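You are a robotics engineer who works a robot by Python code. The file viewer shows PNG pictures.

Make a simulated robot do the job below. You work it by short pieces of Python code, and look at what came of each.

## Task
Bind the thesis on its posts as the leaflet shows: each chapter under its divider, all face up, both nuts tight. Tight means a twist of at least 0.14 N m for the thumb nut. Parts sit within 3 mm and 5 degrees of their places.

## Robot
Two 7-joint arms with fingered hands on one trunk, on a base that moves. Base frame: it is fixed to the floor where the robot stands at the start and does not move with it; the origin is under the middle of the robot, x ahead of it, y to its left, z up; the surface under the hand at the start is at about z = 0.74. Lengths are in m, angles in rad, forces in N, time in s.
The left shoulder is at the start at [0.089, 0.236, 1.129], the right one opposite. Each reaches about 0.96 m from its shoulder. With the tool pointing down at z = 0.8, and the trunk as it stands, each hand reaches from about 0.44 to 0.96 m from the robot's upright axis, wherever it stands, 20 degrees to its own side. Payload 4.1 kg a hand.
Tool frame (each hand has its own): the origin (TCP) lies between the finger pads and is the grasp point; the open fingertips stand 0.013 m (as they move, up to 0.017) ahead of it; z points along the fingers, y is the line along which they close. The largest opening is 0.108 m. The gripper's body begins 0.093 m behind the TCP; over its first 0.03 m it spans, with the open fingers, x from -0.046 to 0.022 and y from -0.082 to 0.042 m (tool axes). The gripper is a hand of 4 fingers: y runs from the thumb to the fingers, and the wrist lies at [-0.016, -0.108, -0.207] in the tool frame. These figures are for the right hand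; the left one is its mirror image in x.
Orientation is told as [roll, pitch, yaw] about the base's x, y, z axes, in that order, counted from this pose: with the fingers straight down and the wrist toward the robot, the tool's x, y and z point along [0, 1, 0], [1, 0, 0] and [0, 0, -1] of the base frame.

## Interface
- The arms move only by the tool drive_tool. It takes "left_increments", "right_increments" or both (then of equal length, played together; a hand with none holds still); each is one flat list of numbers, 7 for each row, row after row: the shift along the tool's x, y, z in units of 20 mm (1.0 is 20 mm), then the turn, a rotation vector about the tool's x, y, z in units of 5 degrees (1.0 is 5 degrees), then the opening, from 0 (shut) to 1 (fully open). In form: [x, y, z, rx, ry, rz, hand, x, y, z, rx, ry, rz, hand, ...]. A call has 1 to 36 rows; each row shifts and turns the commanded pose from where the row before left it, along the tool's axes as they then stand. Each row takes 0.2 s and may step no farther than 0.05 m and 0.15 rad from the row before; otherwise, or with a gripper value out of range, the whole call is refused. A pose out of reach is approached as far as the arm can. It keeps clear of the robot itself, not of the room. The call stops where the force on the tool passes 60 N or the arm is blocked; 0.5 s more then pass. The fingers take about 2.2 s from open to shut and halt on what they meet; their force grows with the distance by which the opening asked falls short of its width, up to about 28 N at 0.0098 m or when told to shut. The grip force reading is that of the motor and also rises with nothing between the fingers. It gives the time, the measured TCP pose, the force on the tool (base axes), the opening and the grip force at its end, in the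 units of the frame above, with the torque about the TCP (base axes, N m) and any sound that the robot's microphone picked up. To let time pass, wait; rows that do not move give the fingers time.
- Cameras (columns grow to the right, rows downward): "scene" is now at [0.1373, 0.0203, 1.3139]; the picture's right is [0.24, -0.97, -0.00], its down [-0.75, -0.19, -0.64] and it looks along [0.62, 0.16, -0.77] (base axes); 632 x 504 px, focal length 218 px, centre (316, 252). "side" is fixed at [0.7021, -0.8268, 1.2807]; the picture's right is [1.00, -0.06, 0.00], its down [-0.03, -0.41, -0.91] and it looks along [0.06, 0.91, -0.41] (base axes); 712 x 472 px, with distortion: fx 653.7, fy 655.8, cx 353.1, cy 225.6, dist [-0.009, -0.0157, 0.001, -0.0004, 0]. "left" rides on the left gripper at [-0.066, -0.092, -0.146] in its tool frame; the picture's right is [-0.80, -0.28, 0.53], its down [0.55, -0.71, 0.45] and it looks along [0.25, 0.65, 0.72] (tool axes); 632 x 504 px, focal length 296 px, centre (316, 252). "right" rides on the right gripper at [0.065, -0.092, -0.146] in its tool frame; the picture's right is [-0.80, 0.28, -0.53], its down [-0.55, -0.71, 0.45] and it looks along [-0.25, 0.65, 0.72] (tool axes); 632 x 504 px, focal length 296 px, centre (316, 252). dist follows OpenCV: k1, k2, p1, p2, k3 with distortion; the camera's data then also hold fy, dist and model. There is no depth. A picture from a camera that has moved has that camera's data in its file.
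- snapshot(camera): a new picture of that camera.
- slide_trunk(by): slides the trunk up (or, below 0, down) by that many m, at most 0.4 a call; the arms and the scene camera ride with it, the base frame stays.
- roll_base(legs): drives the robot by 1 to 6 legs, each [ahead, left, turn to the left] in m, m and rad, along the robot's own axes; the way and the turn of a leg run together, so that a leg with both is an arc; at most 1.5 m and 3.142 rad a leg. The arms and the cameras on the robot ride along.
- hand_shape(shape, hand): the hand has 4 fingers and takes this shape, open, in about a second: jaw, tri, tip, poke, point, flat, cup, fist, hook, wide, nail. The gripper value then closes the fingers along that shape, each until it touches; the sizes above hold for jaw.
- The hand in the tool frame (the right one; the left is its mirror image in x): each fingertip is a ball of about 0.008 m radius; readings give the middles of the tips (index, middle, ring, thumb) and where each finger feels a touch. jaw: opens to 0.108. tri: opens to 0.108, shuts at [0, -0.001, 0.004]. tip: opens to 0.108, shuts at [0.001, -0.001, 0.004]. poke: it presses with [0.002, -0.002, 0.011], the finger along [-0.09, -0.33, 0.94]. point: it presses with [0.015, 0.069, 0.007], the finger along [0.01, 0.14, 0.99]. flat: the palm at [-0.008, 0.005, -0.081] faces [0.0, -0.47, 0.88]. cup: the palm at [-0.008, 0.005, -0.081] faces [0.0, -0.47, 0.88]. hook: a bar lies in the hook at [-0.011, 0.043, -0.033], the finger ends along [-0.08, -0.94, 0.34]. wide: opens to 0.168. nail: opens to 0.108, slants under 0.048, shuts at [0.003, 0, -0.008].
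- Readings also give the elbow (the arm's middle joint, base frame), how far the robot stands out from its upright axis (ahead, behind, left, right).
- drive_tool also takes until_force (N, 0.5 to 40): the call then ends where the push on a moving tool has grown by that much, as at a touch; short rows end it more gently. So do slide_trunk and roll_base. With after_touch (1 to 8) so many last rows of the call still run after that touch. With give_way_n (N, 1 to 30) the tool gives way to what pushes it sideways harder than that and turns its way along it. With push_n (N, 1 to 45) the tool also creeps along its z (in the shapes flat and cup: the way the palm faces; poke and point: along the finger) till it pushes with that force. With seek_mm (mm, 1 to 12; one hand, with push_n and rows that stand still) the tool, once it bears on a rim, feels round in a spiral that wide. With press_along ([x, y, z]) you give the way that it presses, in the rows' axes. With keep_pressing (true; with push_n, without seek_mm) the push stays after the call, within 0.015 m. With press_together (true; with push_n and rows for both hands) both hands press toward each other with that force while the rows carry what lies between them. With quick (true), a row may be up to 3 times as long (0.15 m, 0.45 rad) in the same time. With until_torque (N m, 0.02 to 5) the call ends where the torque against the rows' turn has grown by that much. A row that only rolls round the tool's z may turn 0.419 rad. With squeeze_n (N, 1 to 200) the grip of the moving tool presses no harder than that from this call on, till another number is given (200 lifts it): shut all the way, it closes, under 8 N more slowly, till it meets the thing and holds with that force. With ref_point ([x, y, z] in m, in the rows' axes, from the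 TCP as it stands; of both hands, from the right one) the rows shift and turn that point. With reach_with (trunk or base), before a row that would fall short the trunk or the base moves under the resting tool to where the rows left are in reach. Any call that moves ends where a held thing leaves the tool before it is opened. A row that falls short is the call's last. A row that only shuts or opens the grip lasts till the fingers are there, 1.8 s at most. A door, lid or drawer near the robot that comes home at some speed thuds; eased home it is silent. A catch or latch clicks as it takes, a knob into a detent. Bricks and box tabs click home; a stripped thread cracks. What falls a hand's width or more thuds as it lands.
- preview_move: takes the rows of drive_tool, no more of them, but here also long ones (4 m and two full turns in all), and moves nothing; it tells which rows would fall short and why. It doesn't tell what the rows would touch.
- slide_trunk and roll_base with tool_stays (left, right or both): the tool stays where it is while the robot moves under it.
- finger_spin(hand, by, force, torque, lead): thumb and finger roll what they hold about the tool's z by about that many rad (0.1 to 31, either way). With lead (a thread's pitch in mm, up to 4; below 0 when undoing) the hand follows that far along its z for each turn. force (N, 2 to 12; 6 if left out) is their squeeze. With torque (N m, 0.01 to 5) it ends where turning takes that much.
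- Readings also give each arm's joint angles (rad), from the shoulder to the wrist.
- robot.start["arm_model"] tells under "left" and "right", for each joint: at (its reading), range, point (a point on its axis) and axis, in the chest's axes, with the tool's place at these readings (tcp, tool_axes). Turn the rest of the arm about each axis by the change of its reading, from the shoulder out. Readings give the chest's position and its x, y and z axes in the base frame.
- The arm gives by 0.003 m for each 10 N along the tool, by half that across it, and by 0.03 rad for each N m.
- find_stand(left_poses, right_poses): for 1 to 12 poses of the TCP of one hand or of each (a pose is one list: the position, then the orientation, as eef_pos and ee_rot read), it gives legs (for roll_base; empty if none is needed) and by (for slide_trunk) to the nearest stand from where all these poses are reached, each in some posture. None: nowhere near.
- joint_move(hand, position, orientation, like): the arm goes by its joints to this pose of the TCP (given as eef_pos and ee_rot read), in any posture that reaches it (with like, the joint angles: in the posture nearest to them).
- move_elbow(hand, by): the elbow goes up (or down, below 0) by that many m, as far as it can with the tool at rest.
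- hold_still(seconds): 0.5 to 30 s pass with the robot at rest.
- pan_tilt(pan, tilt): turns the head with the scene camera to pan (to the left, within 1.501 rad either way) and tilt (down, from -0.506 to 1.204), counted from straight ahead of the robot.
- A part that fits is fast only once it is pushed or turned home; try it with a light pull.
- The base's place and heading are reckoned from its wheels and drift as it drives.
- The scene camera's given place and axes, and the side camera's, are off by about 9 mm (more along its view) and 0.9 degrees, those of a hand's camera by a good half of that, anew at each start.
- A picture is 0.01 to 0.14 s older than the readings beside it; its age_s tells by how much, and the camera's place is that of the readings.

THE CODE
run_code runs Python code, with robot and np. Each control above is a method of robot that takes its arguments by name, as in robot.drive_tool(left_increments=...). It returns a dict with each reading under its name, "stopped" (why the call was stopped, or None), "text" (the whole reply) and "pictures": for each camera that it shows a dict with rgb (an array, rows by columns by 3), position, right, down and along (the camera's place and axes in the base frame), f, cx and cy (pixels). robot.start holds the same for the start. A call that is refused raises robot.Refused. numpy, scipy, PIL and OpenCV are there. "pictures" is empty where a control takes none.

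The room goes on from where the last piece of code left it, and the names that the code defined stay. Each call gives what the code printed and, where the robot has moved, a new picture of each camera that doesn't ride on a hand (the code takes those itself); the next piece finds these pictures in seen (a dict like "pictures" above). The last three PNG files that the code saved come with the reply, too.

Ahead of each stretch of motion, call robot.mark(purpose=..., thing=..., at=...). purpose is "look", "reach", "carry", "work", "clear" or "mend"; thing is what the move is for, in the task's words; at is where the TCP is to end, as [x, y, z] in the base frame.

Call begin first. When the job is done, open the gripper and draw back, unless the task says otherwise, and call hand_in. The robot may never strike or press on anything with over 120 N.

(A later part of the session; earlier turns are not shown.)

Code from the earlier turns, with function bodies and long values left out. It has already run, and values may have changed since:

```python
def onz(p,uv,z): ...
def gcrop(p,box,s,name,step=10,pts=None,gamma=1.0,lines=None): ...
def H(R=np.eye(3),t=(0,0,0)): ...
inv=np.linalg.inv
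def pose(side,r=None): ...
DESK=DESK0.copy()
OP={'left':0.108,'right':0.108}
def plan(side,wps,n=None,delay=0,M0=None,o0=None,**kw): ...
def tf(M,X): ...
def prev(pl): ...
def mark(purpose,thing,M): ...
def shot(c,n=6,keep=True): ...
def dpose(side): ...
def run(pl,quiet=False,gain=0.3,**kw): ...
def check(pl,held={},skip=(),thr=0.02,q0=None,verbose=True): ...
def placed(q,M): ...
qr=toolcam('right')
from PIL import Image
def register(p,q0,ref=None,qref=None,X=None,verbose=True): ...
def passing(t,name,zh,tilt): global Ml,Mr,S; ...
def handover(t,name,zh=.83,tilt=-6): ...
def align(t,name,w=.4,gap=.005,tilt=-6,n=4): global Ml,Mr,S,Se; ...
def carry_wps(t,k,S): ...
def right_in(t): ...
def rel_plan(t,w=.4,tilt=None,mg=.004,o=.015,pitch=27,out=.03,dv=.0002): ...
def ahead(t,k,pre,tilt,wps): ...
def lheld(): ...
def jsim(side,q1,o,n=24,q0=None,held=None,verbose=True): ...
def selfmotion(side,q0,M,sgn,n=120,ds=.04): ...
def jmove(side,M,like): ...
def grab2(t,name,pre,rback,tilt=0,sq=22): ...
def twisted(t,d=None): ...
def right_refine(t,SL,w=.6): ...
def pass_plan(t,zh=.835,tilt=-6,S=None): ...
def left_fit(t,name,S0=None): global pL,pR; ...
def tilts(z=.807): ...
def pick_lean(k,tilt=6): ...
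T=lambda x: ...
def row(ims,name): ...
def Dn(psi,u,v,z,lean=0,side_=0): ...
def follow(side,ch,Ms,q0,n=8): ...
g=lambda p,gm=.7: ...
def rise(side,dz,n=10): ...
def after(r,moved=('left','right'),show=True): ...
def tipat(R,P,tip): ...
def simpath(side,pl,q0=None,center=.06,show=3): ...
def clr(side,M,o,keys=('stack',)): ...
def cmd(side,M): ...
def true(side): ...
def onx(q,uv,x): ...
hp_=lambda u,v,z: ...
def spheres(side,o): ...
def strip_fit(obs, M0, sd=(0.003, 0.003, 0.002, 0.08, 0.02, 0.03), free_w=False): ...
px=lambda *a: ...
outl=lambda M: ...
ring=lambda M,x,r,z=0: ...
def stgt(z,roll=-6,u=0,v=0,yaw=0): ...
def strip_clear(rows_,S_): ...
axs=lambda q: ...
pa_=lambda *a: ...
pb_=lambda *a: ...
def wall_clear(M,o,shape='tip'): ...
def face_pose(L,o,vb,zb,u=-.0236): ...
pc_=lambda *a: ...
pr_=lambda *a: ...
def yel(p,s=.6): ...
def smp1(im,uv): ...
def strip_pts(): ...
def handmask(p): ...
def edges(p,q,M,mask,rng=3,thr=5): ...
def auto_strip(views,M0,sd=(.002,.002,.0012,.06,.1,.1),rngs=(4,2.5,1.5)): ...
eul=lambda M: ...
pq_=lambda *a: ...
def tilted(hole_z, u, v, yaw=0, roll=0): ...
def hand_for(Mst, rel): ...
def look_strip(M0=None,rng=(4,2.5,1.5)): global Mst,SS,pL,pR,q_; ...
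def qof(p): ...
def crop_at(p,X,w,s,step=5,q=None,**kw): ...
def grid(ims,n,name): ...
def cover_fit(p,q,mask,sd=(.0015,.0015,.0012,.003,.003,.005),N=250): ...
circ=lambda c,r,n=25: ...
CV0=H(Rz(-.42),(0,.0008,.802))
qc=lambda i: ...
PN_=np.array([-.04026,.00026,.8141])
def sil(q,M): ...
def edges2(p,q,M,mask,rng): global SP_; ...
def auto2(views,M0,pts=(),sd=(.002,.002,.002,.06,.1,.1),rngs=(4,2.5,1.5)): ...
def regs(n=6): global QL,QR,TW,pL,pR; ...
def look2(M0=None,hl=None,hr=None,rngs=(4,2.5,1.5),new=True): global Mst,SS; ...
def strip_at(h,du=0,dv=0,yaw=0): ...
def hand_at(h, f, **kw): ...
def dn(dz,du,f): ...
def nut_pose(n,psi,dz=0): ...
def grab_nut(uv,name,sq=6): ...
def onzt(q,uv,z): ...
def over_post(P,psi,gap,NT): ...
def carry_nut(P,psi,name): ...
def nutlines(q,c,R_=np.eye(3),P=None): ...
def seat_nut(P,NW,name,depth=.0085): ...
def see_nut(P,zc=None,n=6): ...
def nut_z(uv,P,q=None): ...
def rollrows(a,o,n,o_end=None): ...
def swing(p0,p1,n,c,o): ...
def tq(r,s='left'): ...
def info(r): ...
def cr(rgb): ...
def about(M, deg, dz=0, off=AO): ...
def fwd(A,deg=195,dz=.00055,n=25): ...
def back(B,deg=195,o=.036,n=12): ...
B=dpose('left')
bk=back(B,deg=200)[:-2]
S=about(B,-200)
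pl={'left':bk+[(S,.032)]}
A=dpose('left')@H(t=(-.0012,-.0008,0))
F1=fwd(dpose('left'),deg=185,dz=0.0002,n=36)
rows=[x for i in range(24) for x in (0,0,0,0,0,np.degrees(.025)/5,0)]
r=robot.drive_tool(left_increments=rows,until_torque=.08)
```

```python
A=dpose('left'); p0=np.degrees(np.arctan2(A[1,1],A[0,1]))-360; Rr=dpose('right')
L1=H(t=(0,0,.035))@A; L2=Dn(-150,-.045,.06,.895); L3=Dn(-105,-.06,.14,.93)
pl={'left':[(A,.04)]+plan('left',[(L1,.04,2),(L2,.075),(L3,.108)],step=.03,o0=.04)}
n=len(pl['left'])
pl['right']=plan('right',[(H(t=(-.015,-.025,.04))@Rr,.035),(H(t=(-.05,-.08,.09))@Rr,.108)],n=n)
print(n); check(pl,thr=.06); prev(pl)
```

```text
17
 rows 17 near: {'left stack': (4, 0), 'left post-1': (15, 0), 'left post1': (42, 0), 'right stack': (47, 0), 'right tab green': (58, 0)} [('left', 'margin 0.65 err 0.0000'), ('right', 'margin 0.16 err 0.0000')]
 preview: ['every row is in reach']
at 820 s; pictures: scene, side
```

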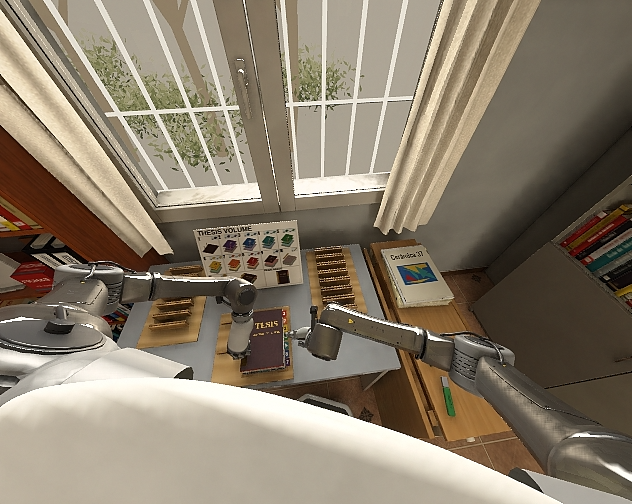

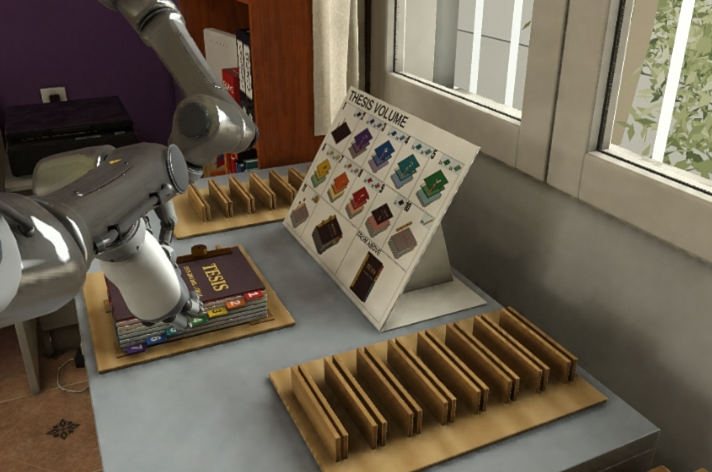

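```python
pl['right']=[(Rr,OP['right'])]+plan('right',[(H(t=(-.015,-.025,.04))@Rr,.035),(H(t=(-.05,-.08,.09))@Rr,.108)],n=n-1)
mark('clear','bound thesis',L3); r=run(pl,gain=.6)
pL=shot('left',6,keep=False); pR=shot('right',6,keep=False); pS=shot('side',6,keep=False)
def im(p): x=g(p); return Image.fromarray(x['rgb'] if isinstance(x,dict) else x)
im(pL).resize((1264,1008),Image.LANCZOS).save('a.png'); im(pR).resize((1264,1008),Image.LANCZOS).save('b.png')
im(pS).crop((75,220,315,380)).resize((1200,800),Image.LANCZOS).save('c.png')
```

```text
left at [-0.0579  0.1408  0.9294] err mm [ 2.1  0.8 -0.6] deg [ 0.06 -0.01 -0.33] F [ 0.2 -0.2 -0.1] open 0.1008 grip 0.2 q [-0.39  1.6  -0.8   1.86 -0.62  0.53  0.82]
   right at [-0.0718 -0.2554  0.9446] err mm [-0.3 -1.4  1.3] deg [ 0.05  0.02 -0.  ] F [ 0.2 -0.1  0. ] open 0.1013 grip 0.1 q [ 0.65  0.55 -1.32  2.06 -2.64  1.19 -0.25]
 t 824.4 stopped: None []
at 824 s; pictures: scene, side, a.png, b.png, c.png
```

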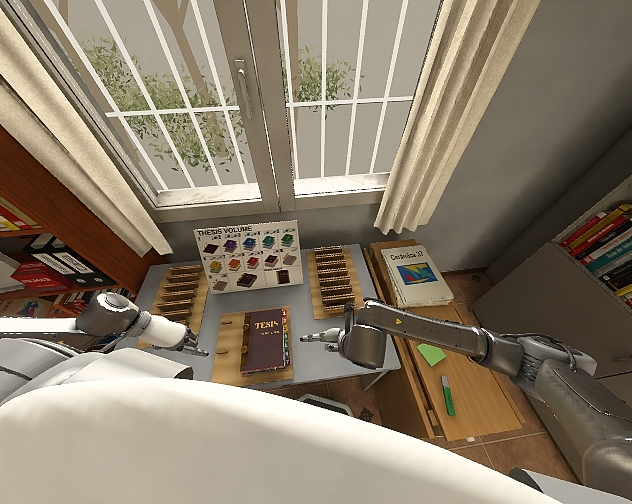

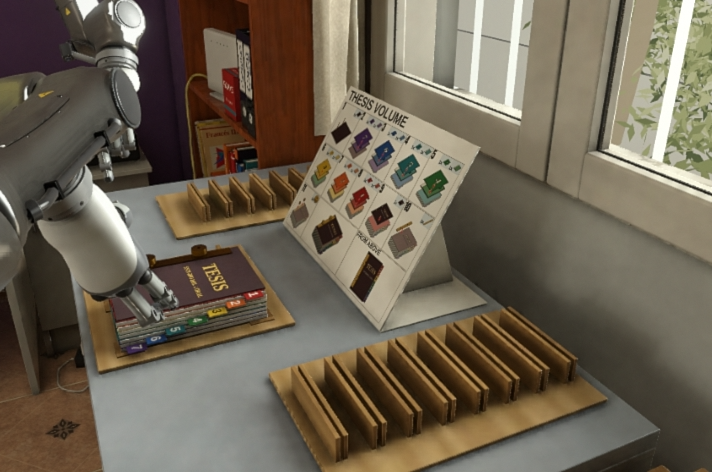

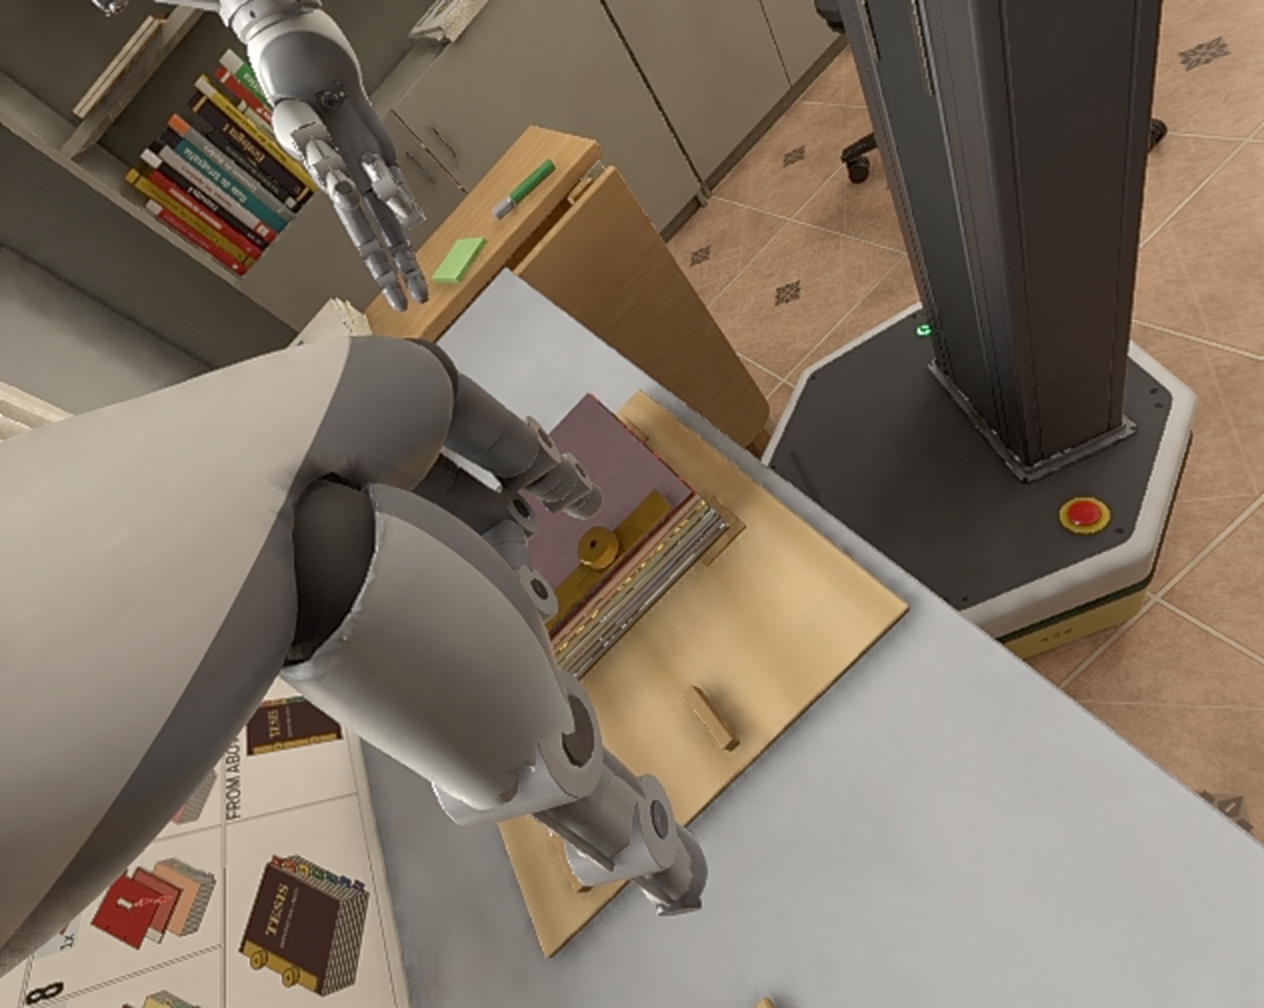

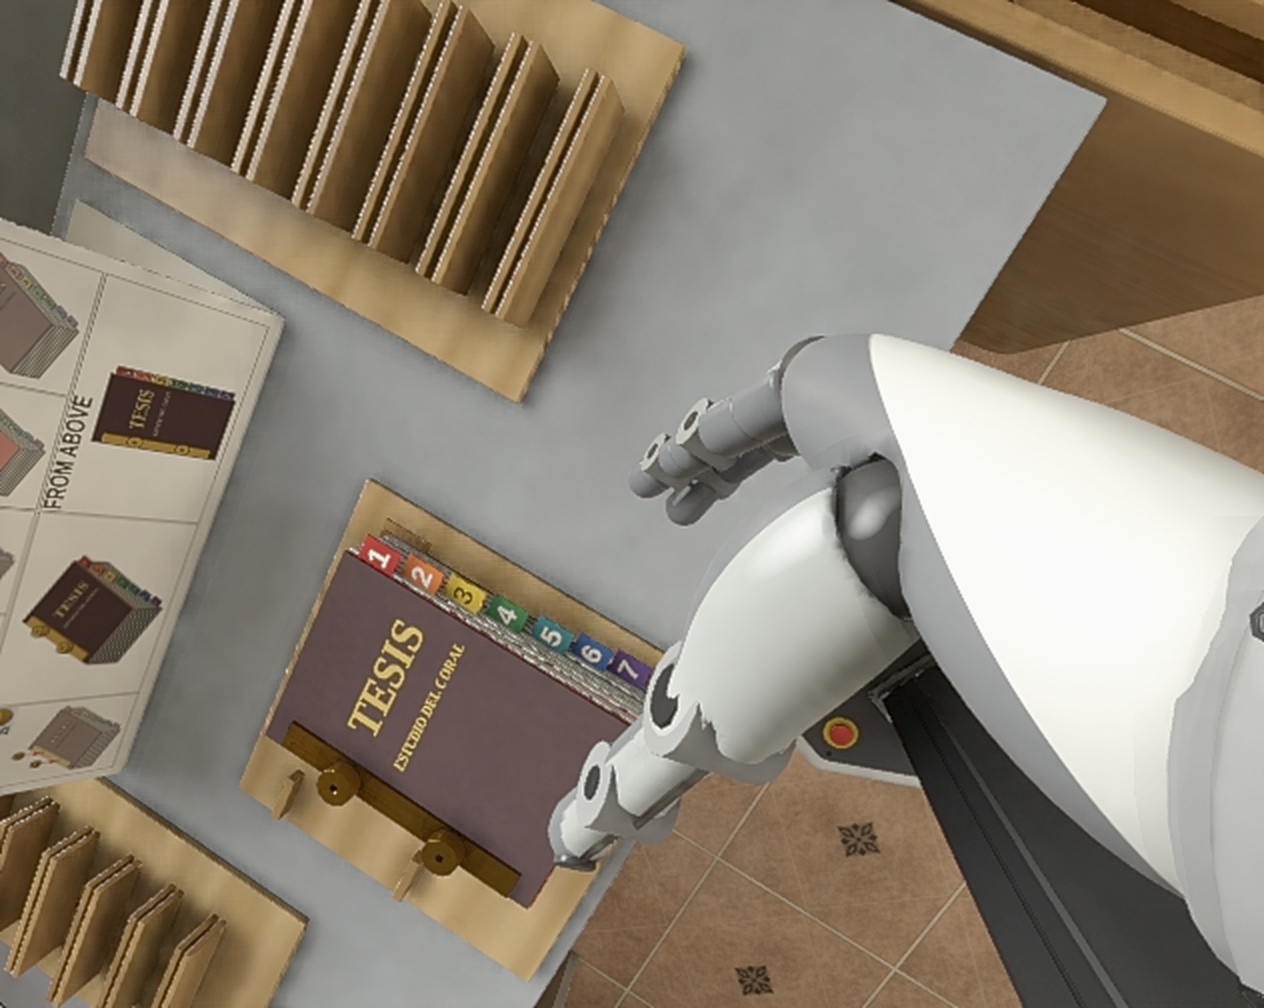

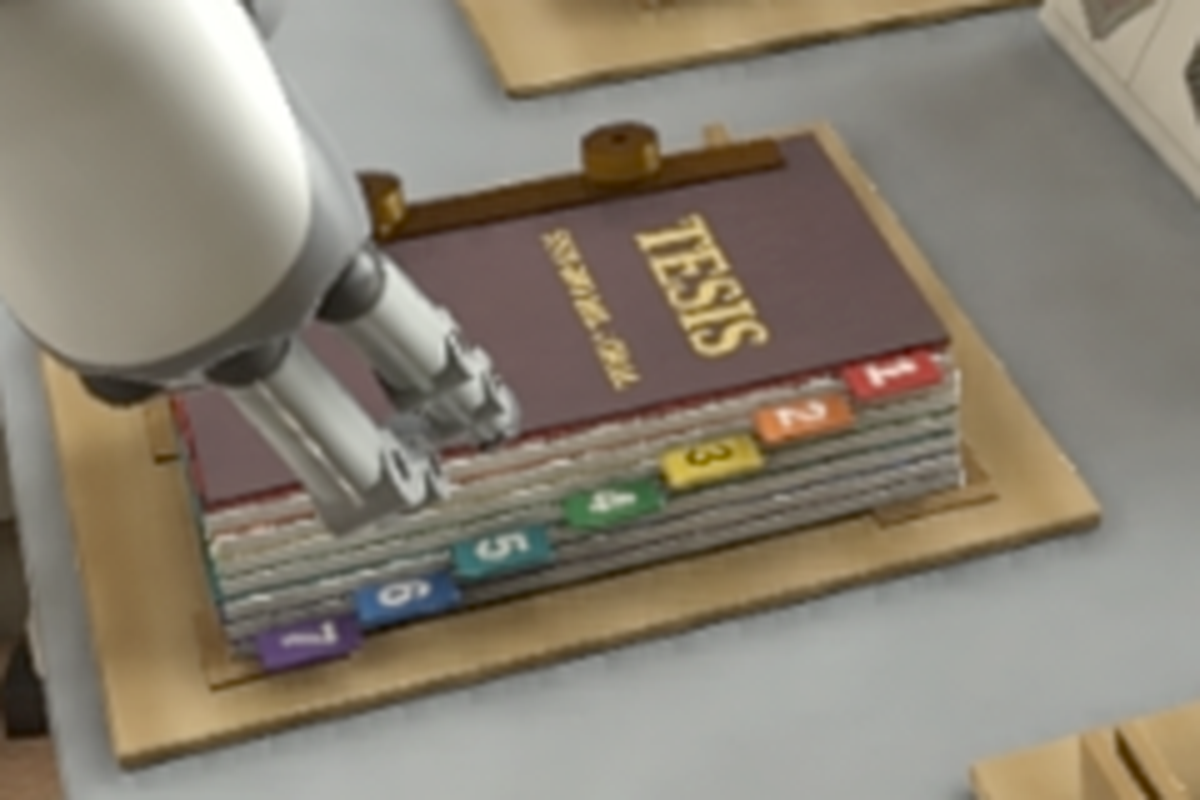

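```python
q1=placed(qr,inv(DESK)@pose('right'))
gcrop(g(pR),(125,345,285,465),8,'a.png',10)
gcrop(g(pR),(160,255,340,375),7,'b.png',10)
gcrop(g(pL),(265,225,385,345),8,'c.png',10)
print('CV0',CV0[:3,3],np.degrees(np.arctan2(CV0[1,0],CV0[0,0])))
```

```text
CV0 [0.     0.0008 0.802 ] -0.42000000000000004
at 824 s; pictures: a.png, b.png, c.png
```

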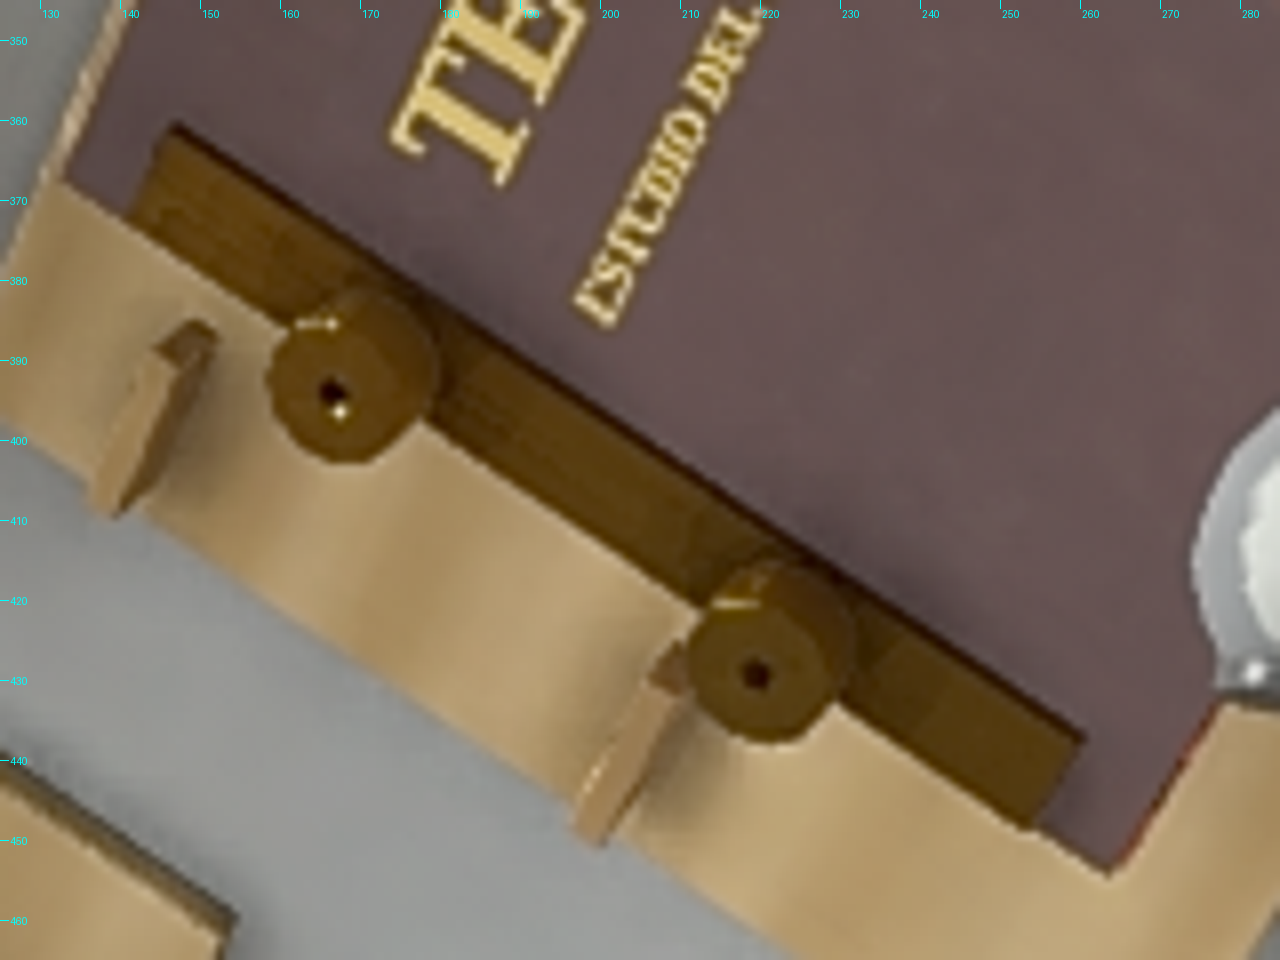

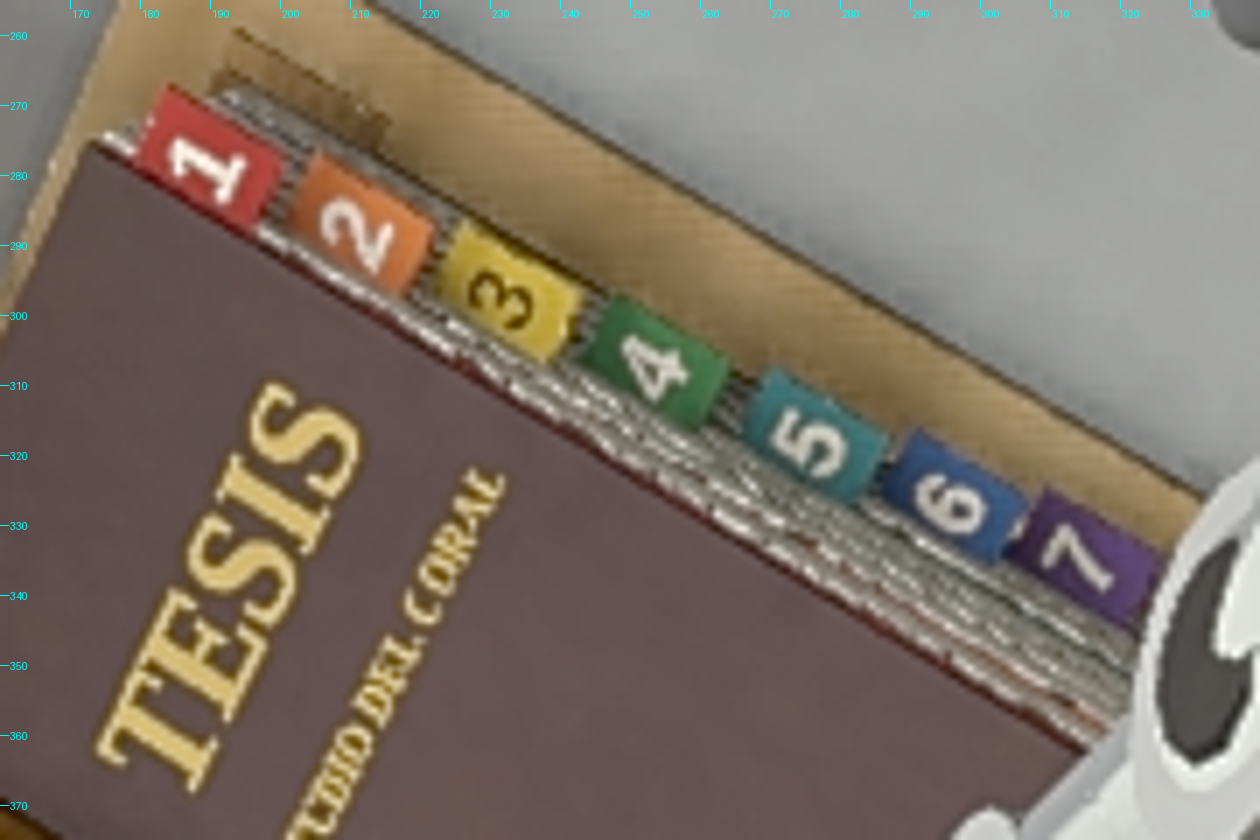

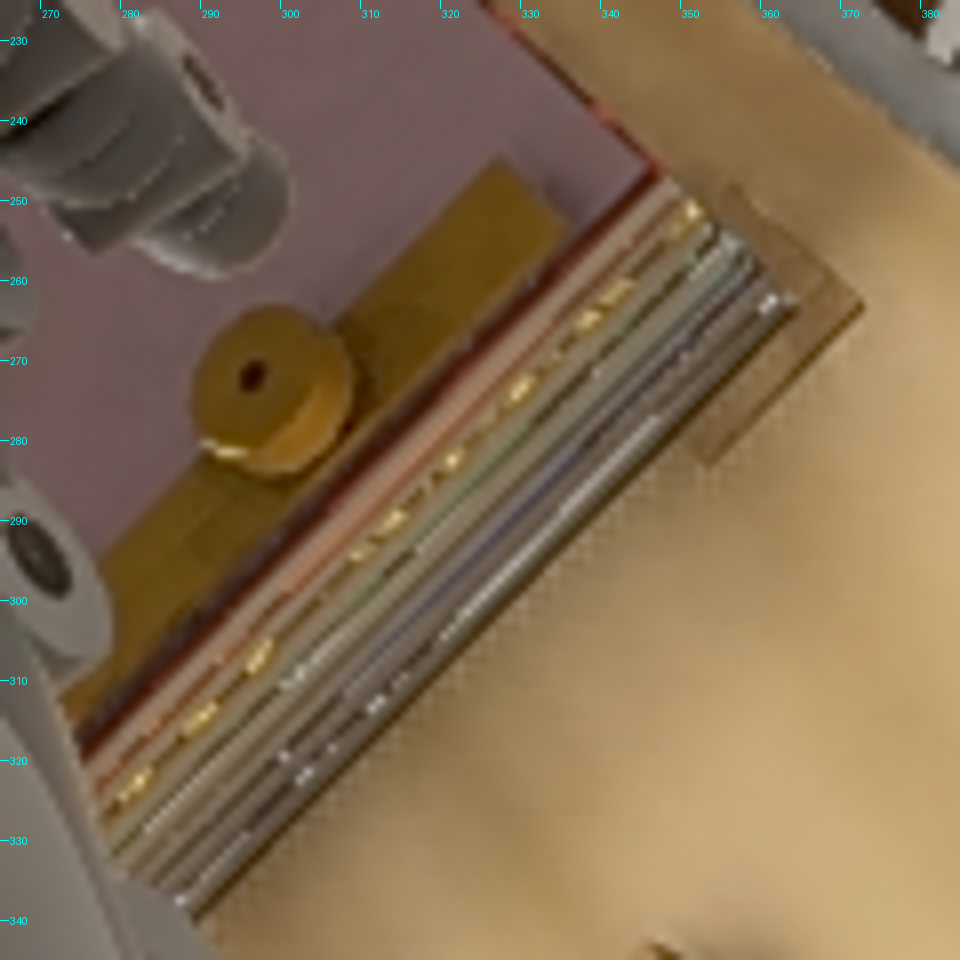

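```python
P=lambda uv,z: onz(q1,np.array(uv,float),z)
nf,nn=P((166.5,394.0),.820),P((219.5,429.4),.820); mid=(nf+nn)/2; a=np.arctan2(*(nf-nn)[[1,0]]); print('nuts',nf,nn,np.linalg.norm(nf-nn),np.degrees(a))
def L(X): d=X-mid; return np.array([d[0]*np.cos(a)+d[1]*np.sin(a),-d[0]*np.sin(a)+d[1]*np.cos(a)])*1000
for k,uv,z in [('cover far spine',(133,367.5),.8035),('cover near spine',(263.5,454.3),.8035),('cover far edge',(172.7,275.6),.8035),('strip far in',(146.3,361),.8065),('strip near in',(260.3,437.6),.8065),('strip near out',(253,448.6),.8065)]: print(k,L(P(uv,z)).round(1))
tabs=[((184,267.2),(201,276.3)),((205,276.5),(222.3,286)),((225.5,286.5),(243.2,296.3)),((247.3,297),(265,306.7)),((270.3,307.3),(287.3,316.6)),((290.7,316),(307,325)),((309.3,324.7),(325.3,333.3))]
for i,(u1,u2) in enumerate(tabs):
    z=.8005-i*.0073; print('tab',i+1,L(P(u1,z)).round(1),L(P(u2,z)).round(1))
```

```text
nuts [ 0.0392 -0.0027  0.82  ] [-0.0416 -0.0022  0.82  ] 0.08076122064793226 -0.39979695150361577
cover far spine [104.6  12.2]
cover near spine [-103.8   12. ]
cover far edge [ 104.3 -135.9]
strip far in [ 89.5 -11.4]
strip near in [-89.3  -9.7]
strip near out [-88.5  10.5]
tab 1 [  96.8 -152. ] [  72.  -153.5]
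tab 2 [  70.4 -152.2] [  45.  -153.5]
tab 3 [  43.5 -151.4] [  17.3 -152.5]
tab 4 [  14.  -150.9] [ -12.1 -152.2]
tab 5 [ -17.4 -151.6] [ -42.6 -152.9]
tab 6 [ -45.5 -152.5] [ -69.7 -153.5]
tab 7 [ -72.1 -152.1] [ -95.9 -153.4]
at 824 s; pictures: none, as the robot has not moved
```

Request:
hand_in()

```text
Handed in.
```

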